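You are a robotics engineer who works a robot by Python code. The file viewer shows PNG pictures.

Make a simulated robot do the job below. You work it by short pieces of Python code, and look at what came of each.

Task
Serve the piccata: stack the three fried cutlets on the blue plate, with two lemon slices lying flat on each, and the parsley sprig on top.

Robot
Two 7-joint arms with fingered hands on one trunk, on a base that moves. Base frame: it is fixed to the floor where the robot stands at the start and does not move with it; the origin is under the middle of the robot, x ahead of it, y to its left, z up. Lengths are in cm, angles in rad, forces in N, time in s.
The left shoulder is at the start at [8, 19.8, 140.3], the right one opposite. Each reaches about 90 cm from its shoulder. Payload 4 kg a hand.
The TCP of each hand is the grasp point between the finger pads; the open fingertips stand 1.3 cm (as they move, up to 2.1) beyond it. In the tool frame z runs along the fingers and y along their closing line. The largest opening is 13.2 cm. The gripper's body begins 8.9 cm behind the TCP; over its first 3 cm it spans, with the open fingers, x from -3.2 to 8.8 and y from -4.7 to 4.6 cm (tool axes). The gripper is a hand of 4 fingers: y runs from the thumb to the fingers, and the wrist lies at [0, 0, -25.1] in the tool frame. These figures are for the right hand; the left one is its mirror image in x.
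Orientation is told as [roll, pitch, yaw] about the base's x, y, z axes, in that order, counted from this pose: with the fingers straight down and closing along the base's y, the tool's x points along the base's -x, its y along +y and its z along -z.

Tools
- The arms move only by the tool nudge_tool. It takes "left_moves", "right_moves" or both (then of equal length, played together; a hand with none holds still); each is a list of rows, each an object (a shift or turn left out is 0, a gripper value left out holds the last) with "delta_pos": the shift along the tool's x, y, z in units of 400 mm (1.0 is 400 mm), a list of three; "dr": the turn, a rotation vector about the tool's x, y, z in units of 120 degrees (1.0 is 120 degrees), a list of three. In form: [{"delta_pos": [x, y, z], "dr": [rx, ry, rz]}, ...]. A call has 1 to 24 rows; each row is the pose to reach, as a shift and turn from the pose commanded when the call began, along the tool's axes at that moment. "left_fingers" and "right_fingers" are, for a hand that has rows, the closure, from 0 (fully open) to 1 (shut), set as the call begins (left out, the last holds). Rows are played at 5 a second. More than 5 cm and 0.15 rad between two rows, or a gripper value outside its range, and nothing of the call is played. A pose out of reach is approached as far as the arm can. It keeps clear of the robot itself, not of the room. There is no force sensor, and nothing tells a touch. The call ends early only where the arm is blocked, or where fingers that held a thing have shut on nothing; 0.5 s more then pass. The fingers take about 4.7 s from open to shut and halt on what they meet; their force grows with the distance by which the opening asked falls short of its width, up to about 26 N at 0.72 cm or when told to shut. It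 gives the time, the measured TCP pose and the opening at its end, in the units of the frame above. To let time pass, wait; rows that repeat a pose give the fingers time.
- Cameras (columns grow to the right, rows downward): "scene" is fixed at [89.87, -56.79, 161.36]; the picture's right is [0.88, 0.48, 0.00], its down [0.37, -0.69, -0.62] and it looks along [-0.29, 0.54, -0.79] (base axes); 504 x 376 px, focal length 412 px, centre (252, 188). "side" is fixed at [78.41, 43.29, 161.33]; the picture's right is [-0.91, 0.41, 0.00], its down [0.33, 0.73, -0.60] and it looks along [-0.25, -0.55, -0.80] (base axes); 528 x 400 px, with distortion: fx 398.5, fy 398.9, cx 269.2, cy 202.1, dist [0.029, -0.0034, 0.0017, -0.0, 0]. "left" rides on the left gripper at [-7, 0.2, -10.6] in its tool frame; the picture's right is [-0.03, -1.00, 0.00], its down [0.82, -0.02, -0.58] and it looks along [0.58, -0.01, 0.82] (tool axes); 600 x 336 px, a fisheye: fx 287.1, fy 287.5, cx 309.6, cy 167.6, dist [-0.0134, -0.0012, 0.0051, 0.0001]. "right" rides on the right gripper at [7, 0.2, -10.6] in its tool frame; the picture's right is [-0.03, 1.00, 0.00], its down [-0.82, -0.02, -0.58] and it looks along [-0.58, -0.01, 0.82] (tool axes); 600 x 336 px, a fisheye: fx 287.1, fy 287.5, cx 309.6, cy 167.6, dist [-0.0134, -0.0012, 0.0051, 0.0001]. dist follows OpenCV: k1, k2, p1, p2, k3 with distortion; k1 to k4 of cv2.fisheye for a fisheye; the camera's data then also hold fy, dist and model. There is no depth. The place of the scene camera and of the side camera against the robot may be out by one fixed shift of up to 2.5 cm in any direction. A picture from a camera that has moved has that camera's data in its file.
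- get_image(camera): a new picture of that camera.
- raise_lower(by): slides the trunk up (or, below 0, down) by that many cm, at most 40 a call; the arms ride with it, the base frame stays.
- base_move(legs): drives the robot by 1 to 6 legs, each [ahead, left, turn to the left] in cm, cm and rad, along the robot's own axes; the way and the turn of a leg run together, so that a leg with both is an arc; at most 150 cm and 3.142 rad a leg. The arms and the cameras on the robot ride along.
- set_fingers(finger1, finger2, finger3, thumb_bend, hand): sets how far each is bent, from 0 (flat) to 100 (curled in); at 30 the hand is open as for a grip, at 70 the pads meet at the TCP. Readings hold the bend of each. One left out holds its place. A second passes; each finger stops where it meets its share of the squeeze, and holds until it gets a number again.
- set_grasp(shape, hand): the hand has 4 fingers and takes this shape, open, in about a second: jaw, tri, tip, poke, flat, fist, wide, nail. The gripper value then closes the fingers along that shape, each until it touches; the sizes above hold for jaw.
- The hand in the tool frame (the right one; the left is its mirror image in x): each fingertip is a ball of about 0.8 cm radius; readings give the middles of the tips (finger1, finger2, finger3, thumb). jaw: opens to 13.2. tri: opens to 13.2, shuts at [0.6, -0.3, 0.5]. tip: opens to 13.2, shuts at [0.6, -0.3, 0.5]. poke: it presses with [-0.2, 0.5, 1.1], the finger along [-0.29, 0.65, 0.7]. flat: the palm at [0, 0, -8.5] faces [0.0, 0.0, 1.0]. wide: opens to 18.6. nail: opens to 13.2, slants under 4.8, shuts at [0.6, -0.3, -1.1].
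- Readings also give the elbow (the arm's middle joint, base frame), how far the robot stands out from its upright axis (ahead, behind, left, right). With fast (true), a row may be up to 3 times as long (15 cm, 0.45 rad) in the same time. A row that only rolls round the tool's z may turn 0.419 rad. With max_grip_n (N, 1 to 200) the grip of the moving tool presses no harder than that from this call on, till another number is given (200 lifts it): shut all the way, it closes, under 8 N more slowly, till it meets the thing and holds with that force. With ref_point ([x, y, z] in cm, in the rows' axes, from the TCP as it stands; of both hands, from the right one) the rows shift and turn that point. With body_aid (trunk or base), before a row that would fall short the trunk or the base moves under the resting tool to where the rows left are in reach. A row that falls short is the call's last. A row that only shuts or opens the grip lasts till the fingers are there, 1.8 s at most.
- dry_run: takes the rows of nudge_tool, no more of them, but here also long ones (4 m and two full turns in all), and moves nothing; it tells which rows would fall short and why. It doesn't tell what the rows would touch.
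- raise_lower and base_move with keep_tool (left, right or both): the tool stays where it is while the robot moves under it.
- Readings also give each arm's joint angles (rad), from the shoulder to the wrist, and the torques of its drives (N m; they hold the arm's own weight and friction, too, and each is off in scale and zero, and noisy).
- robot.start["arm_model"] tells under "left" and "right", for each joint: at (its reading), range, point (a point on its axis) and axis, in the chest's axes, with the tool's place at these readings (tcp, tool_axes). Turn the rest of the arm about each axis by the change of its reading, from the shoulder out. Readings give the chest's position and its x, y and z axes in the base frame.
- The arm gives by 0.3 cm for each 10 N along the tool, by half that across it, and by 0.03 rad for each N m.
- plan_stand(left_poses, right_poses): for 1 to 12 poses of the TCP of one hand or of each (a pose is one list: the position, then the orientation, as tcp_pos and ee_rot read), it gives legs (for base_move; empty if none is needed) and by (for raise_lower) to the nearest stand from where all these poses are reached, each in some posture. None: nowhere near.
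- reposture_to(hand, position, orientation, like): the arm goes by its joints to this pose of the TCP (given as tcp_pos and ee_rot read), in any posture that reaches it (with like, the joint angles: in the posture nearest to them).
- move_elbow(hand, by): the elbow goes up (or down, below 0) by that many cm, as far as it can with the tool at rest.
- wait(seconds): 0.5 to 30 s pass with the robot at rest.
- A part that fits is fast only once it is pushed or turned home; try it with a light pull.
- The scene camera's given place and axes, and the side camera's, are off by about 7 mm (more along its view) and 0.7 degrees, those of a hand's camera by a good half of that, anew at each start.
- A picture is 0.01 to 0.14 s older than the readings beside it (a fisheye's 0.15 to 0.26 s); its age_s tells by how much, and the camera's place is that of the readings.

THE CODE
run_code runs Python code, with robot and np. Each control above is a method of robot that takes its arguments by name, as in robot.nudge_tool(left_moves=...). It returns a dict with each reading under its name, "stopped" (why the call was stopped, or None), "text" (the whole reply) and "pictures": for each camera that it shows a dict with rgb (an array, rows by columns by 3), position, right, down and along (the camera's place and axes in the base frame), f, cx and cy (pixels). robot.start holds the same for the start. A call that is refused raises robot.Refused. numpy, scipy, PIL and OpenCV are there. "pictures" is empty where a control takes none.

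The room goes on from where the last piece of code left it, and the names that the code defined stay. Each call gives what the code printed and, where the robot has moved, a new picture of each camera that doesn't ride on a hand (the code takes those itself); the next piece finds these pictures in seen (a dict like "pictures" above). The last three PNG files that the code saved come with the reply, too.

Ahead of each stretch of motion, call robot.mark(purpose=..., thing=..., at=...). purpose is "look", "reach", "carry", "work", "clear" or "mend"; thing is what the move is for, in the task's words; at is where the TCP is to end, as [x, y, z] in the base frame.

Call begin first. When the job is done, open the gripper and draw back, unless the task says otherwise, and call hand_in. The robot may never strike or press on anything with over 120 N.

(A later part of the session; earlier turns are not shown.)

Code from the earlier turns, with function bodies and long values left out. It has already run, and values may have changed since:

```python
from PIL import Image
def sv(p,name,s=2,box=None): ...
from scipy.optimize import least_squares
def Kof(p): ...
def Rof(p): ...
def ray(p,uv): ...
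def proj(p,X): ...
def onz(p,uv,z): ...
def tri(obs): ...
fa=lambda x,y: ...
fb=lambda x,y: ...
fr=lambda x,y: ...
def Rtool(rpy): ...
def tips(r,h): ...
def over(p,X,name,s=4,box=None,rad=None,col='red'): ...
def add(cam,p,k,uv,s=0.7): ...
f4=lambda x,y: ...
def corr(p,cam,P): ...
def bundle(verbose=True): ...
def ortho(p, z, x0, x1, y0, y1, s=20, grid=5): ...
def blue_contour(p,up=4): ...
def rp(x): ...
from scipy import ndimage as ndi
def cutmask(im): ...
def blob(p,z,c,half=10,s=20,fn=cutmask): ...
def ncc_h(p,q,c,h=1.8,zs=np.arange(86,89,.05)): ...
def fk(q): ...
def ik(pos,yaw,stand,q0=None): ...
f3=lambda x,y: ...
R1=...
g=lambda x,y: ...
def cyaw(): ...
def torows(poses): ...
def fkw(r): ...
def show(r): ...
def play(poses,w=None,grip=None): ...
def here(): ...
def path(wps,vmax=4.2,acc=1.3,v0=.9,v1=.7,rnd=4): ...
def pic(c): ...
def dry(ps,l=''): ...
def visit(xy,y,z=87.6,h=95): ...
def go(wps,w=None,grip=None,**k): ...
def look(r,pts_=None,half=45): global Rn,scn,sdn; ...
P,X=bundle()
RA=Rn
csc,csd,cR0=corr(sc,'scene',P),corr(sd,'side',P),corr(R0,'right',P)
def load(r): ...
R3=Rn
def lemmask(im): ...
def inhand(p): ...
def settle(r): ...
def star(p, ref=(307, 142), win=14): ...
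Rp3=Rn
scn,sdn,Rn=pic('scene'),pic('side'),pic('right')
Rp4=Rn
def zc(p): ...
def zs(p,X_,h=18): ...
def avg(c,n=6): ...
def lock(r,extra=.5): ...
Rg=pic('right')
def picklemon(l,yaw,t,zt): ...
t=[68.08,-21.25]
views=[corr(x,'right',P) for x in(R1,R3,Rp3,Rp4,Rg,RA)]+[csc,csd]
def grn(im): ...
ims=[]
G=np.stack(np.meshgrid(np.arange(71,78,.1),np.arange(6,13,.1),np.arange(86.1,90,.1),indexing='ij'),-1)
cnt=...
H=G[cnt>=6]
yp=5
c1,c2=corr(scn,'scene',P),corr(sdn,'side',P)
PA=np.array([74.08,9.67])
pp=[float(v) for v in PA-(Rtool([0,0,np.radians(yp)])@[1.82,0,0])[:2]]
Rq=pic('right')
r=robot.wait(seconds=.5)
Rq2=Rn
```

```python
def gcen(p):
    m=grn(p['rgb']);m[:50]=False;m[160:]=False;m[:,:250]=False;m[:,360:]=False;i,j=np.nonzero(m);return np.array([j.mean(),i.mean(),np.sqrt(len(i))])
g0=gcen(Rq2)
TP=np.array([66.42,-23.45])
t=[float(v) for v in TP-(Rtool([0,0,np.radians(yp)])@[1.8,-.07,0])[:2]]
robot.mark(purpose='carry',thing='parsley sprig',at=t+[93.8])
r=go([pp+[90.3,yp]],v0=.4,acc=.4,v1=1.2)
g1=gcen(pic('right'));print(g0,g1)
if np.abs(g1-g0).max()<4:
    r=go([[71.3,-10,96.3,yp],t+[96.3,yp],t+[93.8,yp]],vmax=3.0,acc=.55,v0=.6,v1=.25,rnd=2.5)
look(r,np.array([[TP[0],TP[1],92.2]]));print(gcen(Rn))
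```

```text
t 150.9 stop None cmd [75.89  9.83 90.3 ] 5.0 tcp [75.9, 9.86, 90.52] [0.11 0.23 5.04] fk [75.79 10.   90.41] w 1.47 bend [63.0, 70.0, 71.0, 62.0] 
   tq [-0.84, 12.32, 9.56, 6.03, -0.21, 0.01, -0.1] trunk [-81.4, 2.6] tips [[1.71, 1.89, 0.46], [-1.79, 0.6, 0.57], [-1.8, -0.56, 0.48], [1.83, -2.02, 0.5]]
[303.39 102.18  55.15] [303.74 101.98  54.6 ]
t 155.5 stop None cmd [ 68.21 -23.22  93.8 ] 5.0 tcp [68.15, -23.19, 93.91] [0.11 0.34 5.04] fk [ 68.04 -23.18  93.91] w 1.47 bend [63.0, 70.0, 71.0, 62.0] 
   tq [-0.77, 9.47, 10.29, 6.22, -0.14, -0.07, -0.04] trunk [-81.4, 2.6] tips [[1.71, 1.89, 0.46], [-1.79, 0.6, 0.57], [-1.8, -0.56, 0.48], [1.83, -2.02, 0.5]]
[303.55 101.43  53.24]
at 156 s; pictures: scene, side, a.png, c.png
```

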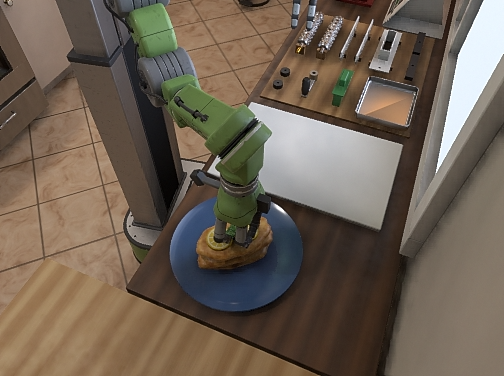

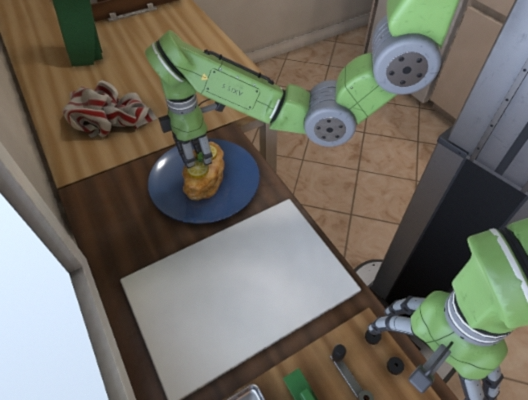

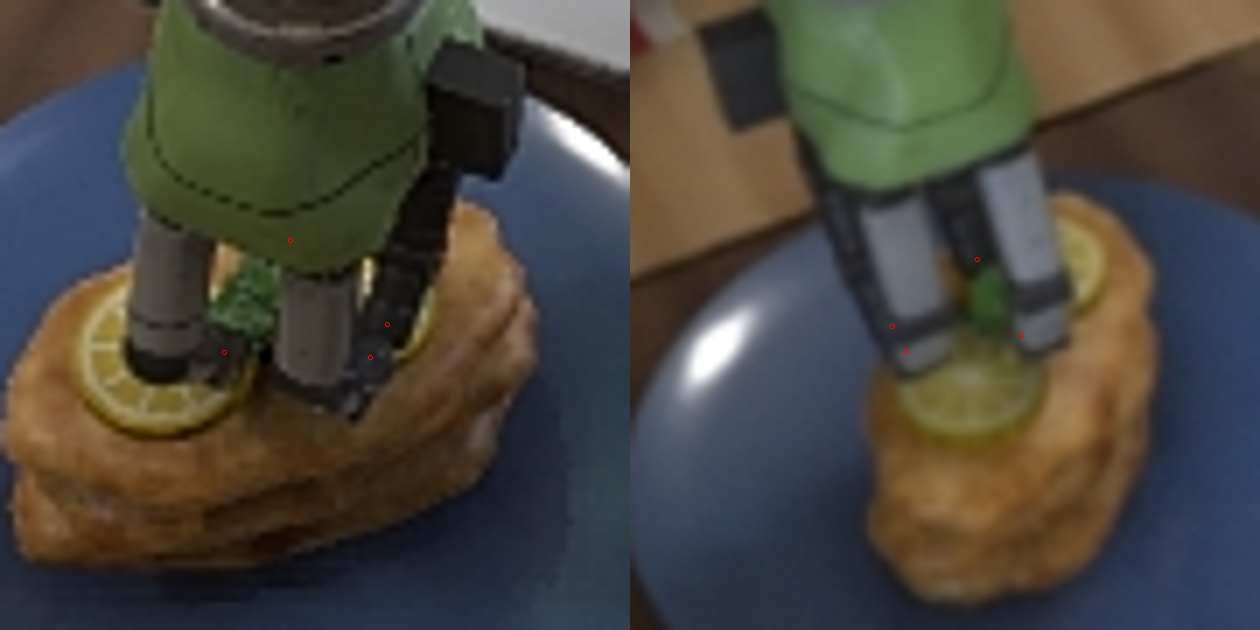

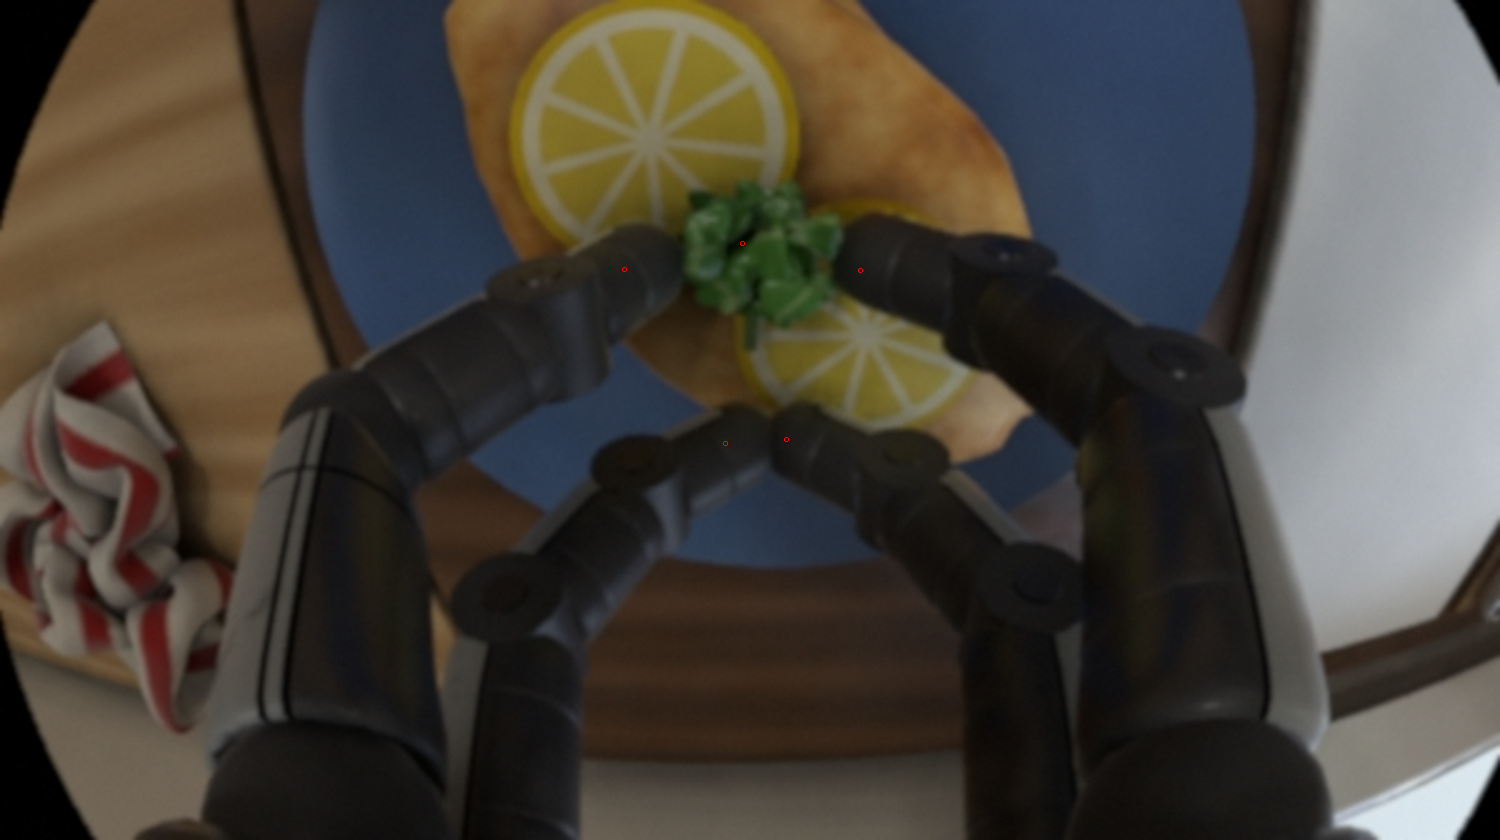

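```python
robot.mark(purpose='clear',thing='parsley sprig',at=t+[93.75])
r=play([t+[93.75,yp]],w=5.0)
if abs(r['right_fingertips'][0][1])<2.9: r=robot.wait(seconds=.7);show(r)
look(r);print(gcen(Rn))
```

```text
t 157.1 stop None cmd [ 68.21 -23.22  93.75] 5.0 tcp [68.15, -23.19, 93.92] [0.11 0.34 5.04] fk [ 68.03 -23.2   93.91] w 4.98 bend [55.0, 55.0, 55.0, 55.0] 
   tq [-0.66, 9.81, 10.17, 6.06, -0.11, -0.08, -0.04] trunk [-81.4, 2.6] tips [[1.78, 3.31, 0.49], [-1.79, 3.36, 0.55], [-1.81, -3.36, 0.55], [1.8, -3.27, 0.47]]
[304.14  99.99  52.45]
at 157 s; pictures: scene, side, a.png, c.png
```

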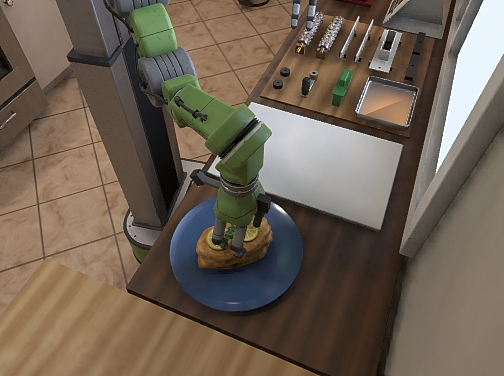

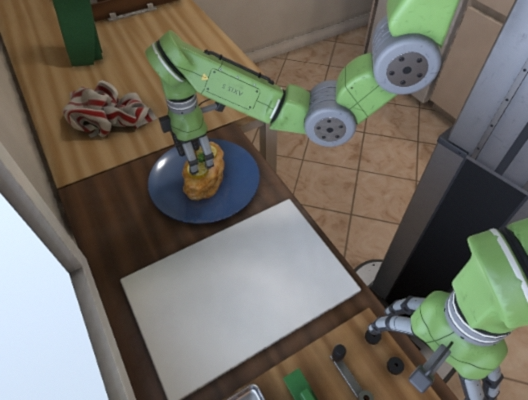

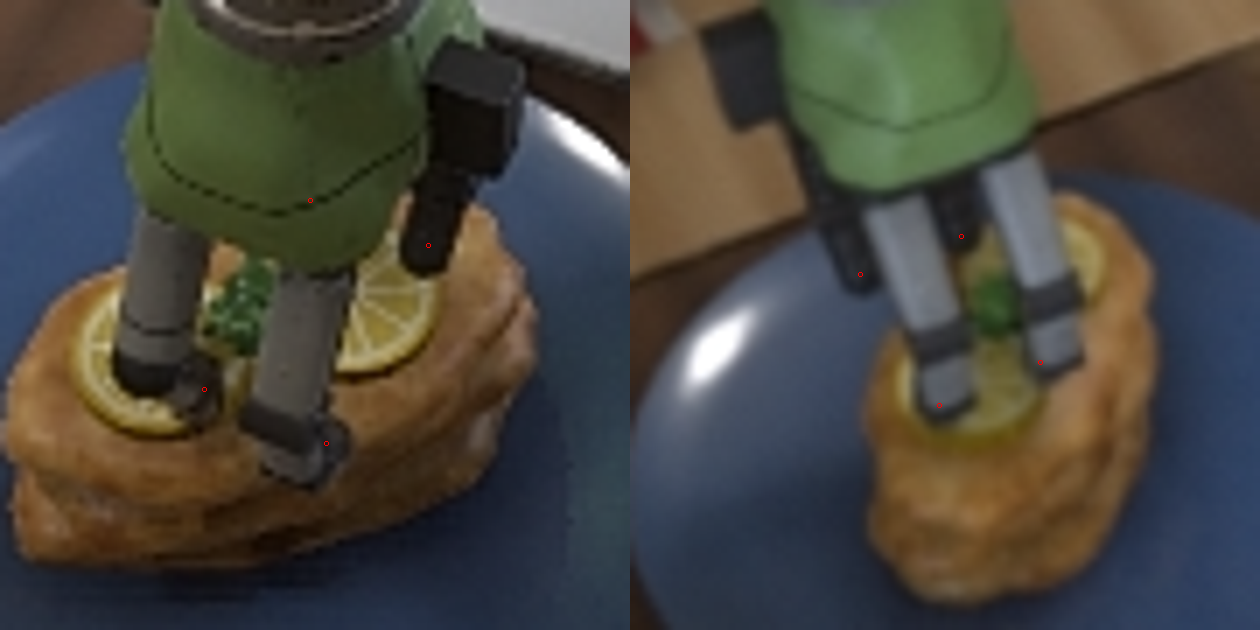

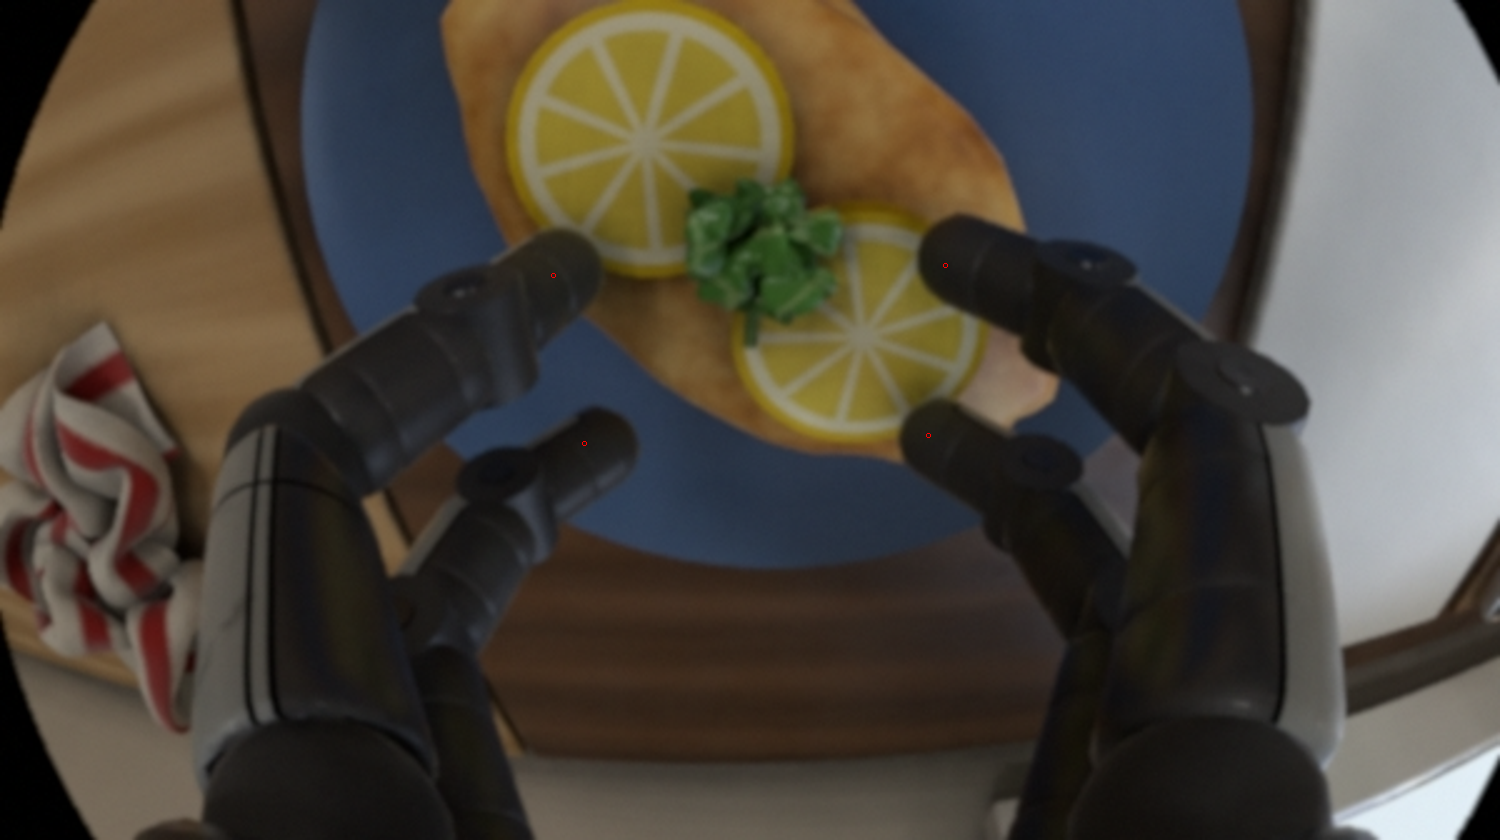

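```python
robot.mark(purpose='clear',thing='parsley sprig',at=[70,2,104])
r=go([t+[101,yp],[70,2,104,yp]],w=13.2,grip=200,rnd=3,v0=.8,v1=.8,acc=1.0)
r=robot.wait(seconds=2)
scn,sdn,Rn=avg('scene',4),avg('side',4),pic('right')
sv(scn,'a.png',7,(160,180,315,320));sv(sdn,'b.png',8,(140,120,270,230));sv(Rn,'c.png',2.5)
print(r['right_width'],r['right_tcp_pos'],r['left_tcp_pos'])
CC=[(p,blue_contour(p)) for p in (scn,)]
s=least_squares(lambda x:rp([x[0],x[1],86.78,x[2]]),[66,-22,13],loss='soft_l1',f_scale=.1);print('plate',s.x)
```

```text
t 160.1 stop None cmd [ 70.   2. 104.] 5.0 tcp [70.12, 2.17, 104.04] [0.11 0.34 5.04] fk [ 69.96   2.05 104.24] w 12.96 bend [30.0, 30.0, 30.0, 31.0] 
   tq [-0.05, 7.27, 11.83, 6.37, -0.05, -0.06, -0.08] trunk [-81.4, 2.6] tips [[1.83, 7.41, 0.51], [-1.83, 7.39, 0.57], [-1.77, -7.42, 0.54], [1.74, -7.43, 0.49]]
12.96 [69.97, 2.25, 104.2] [52.83, 36.3, 105.14]
plate [ 66.73 -23.01  13.43]
at 162 s; pictures: scene, side, a.png, b.png, c.png
```

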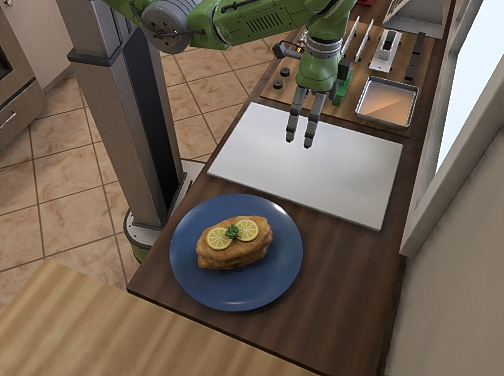

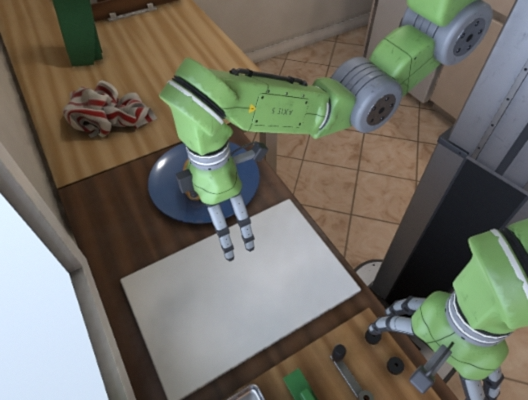

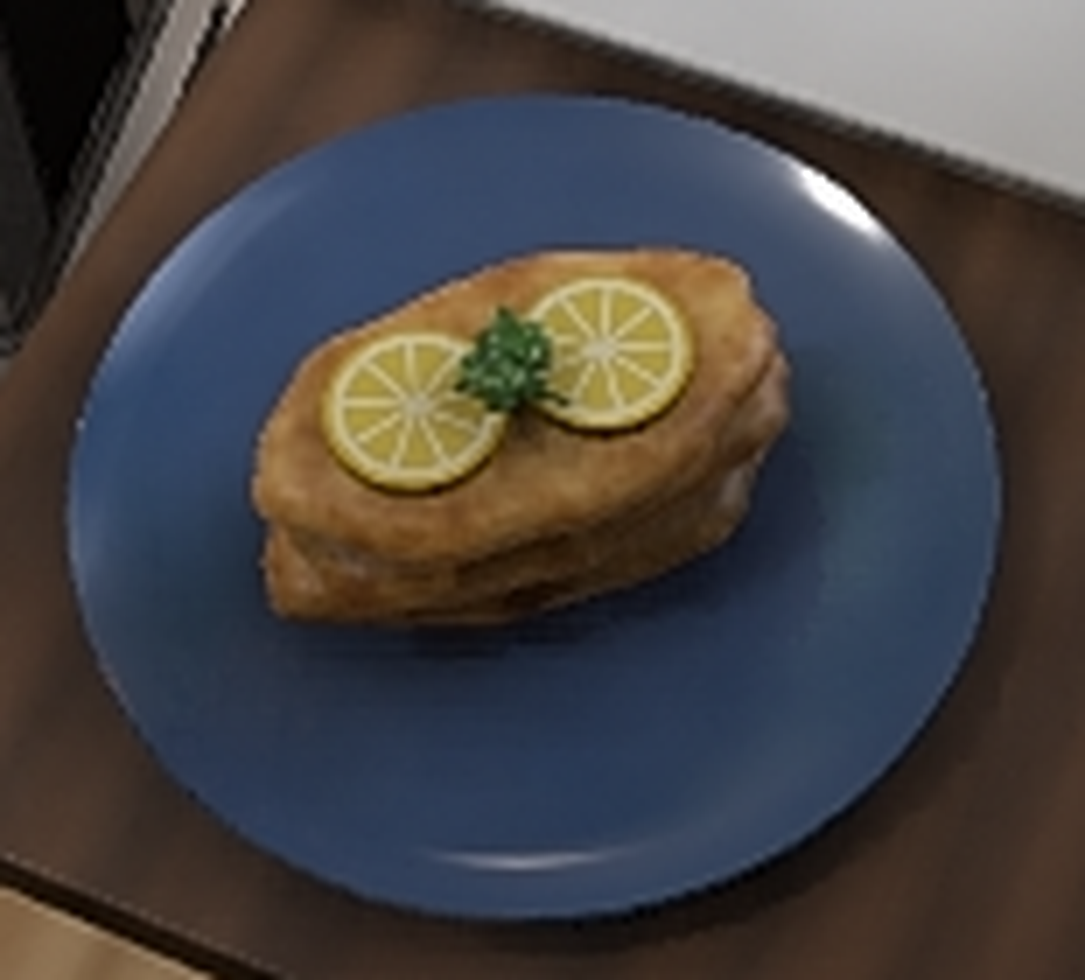

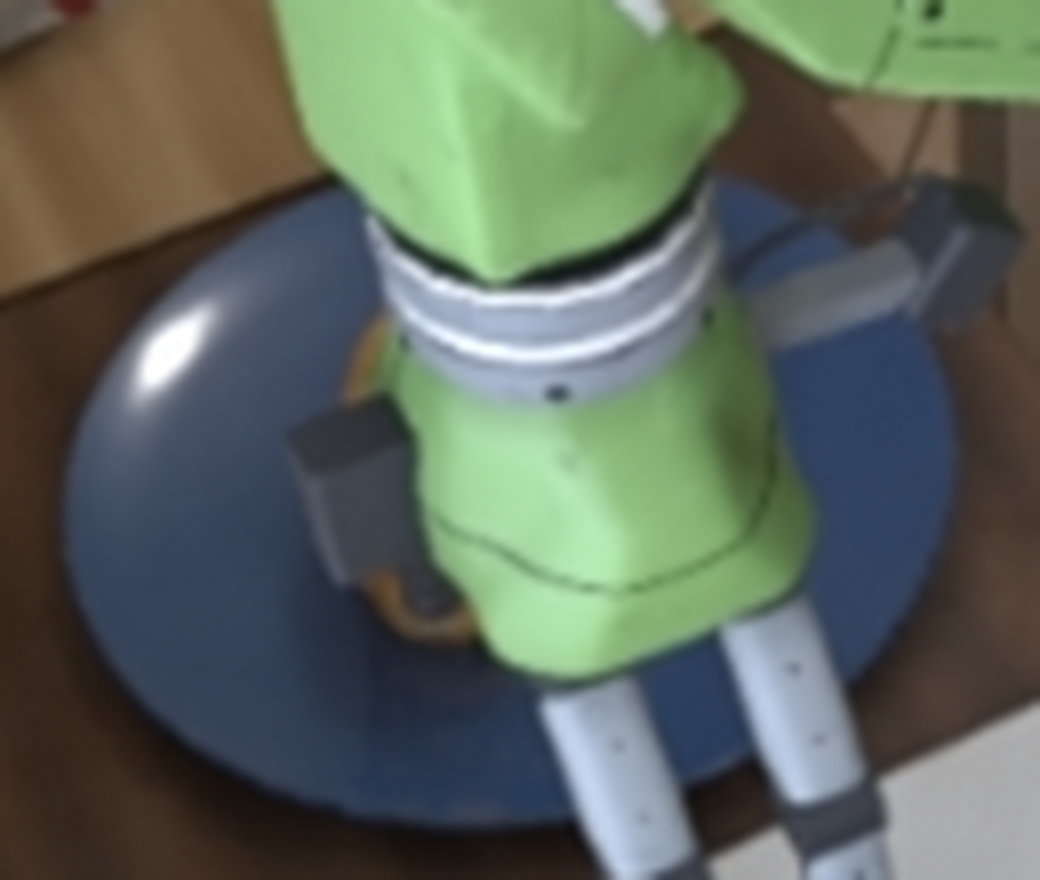

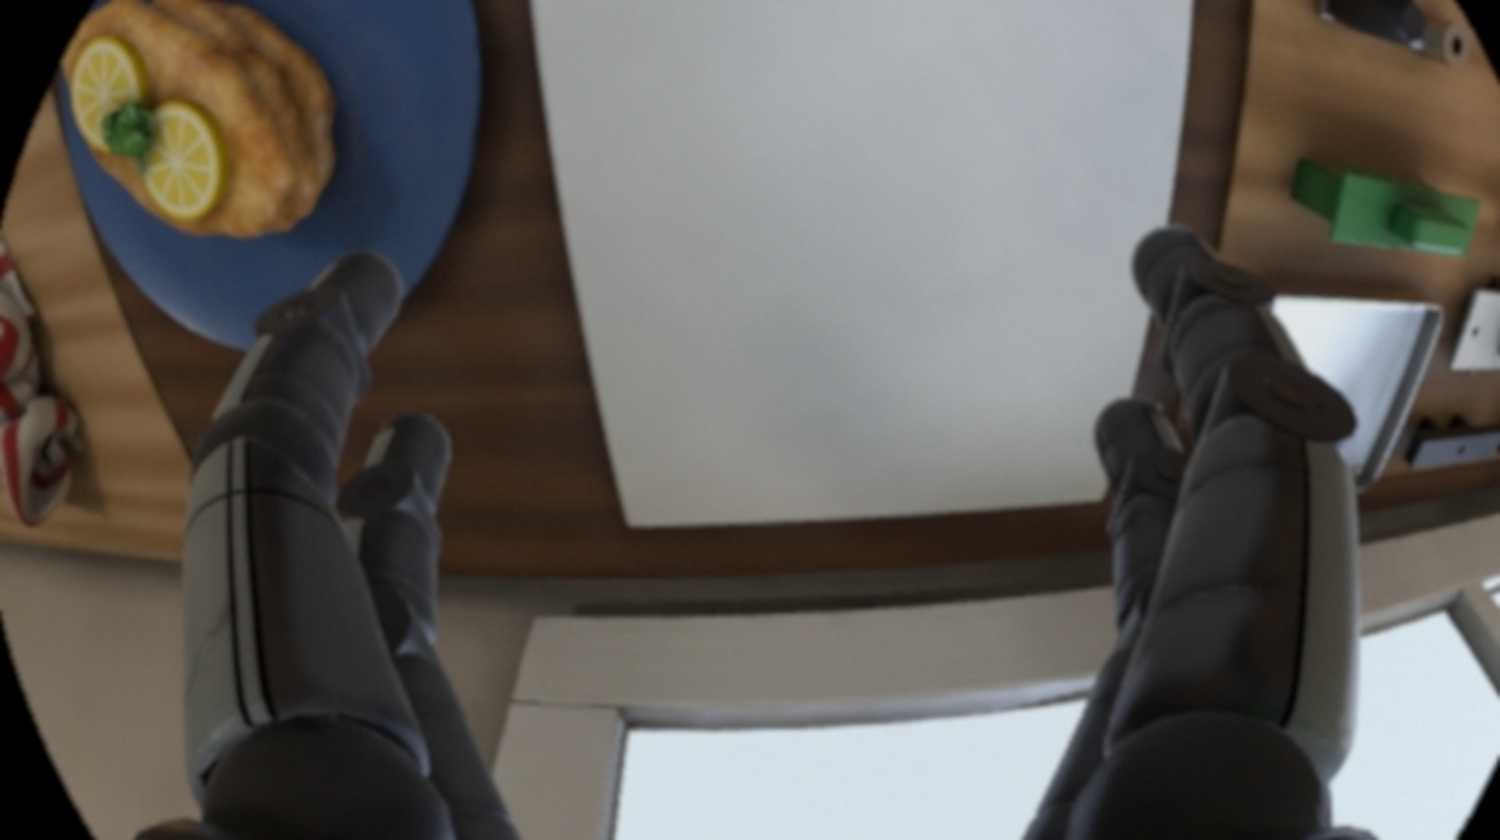

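Request:
hand_in()

```text
Handed in.
```

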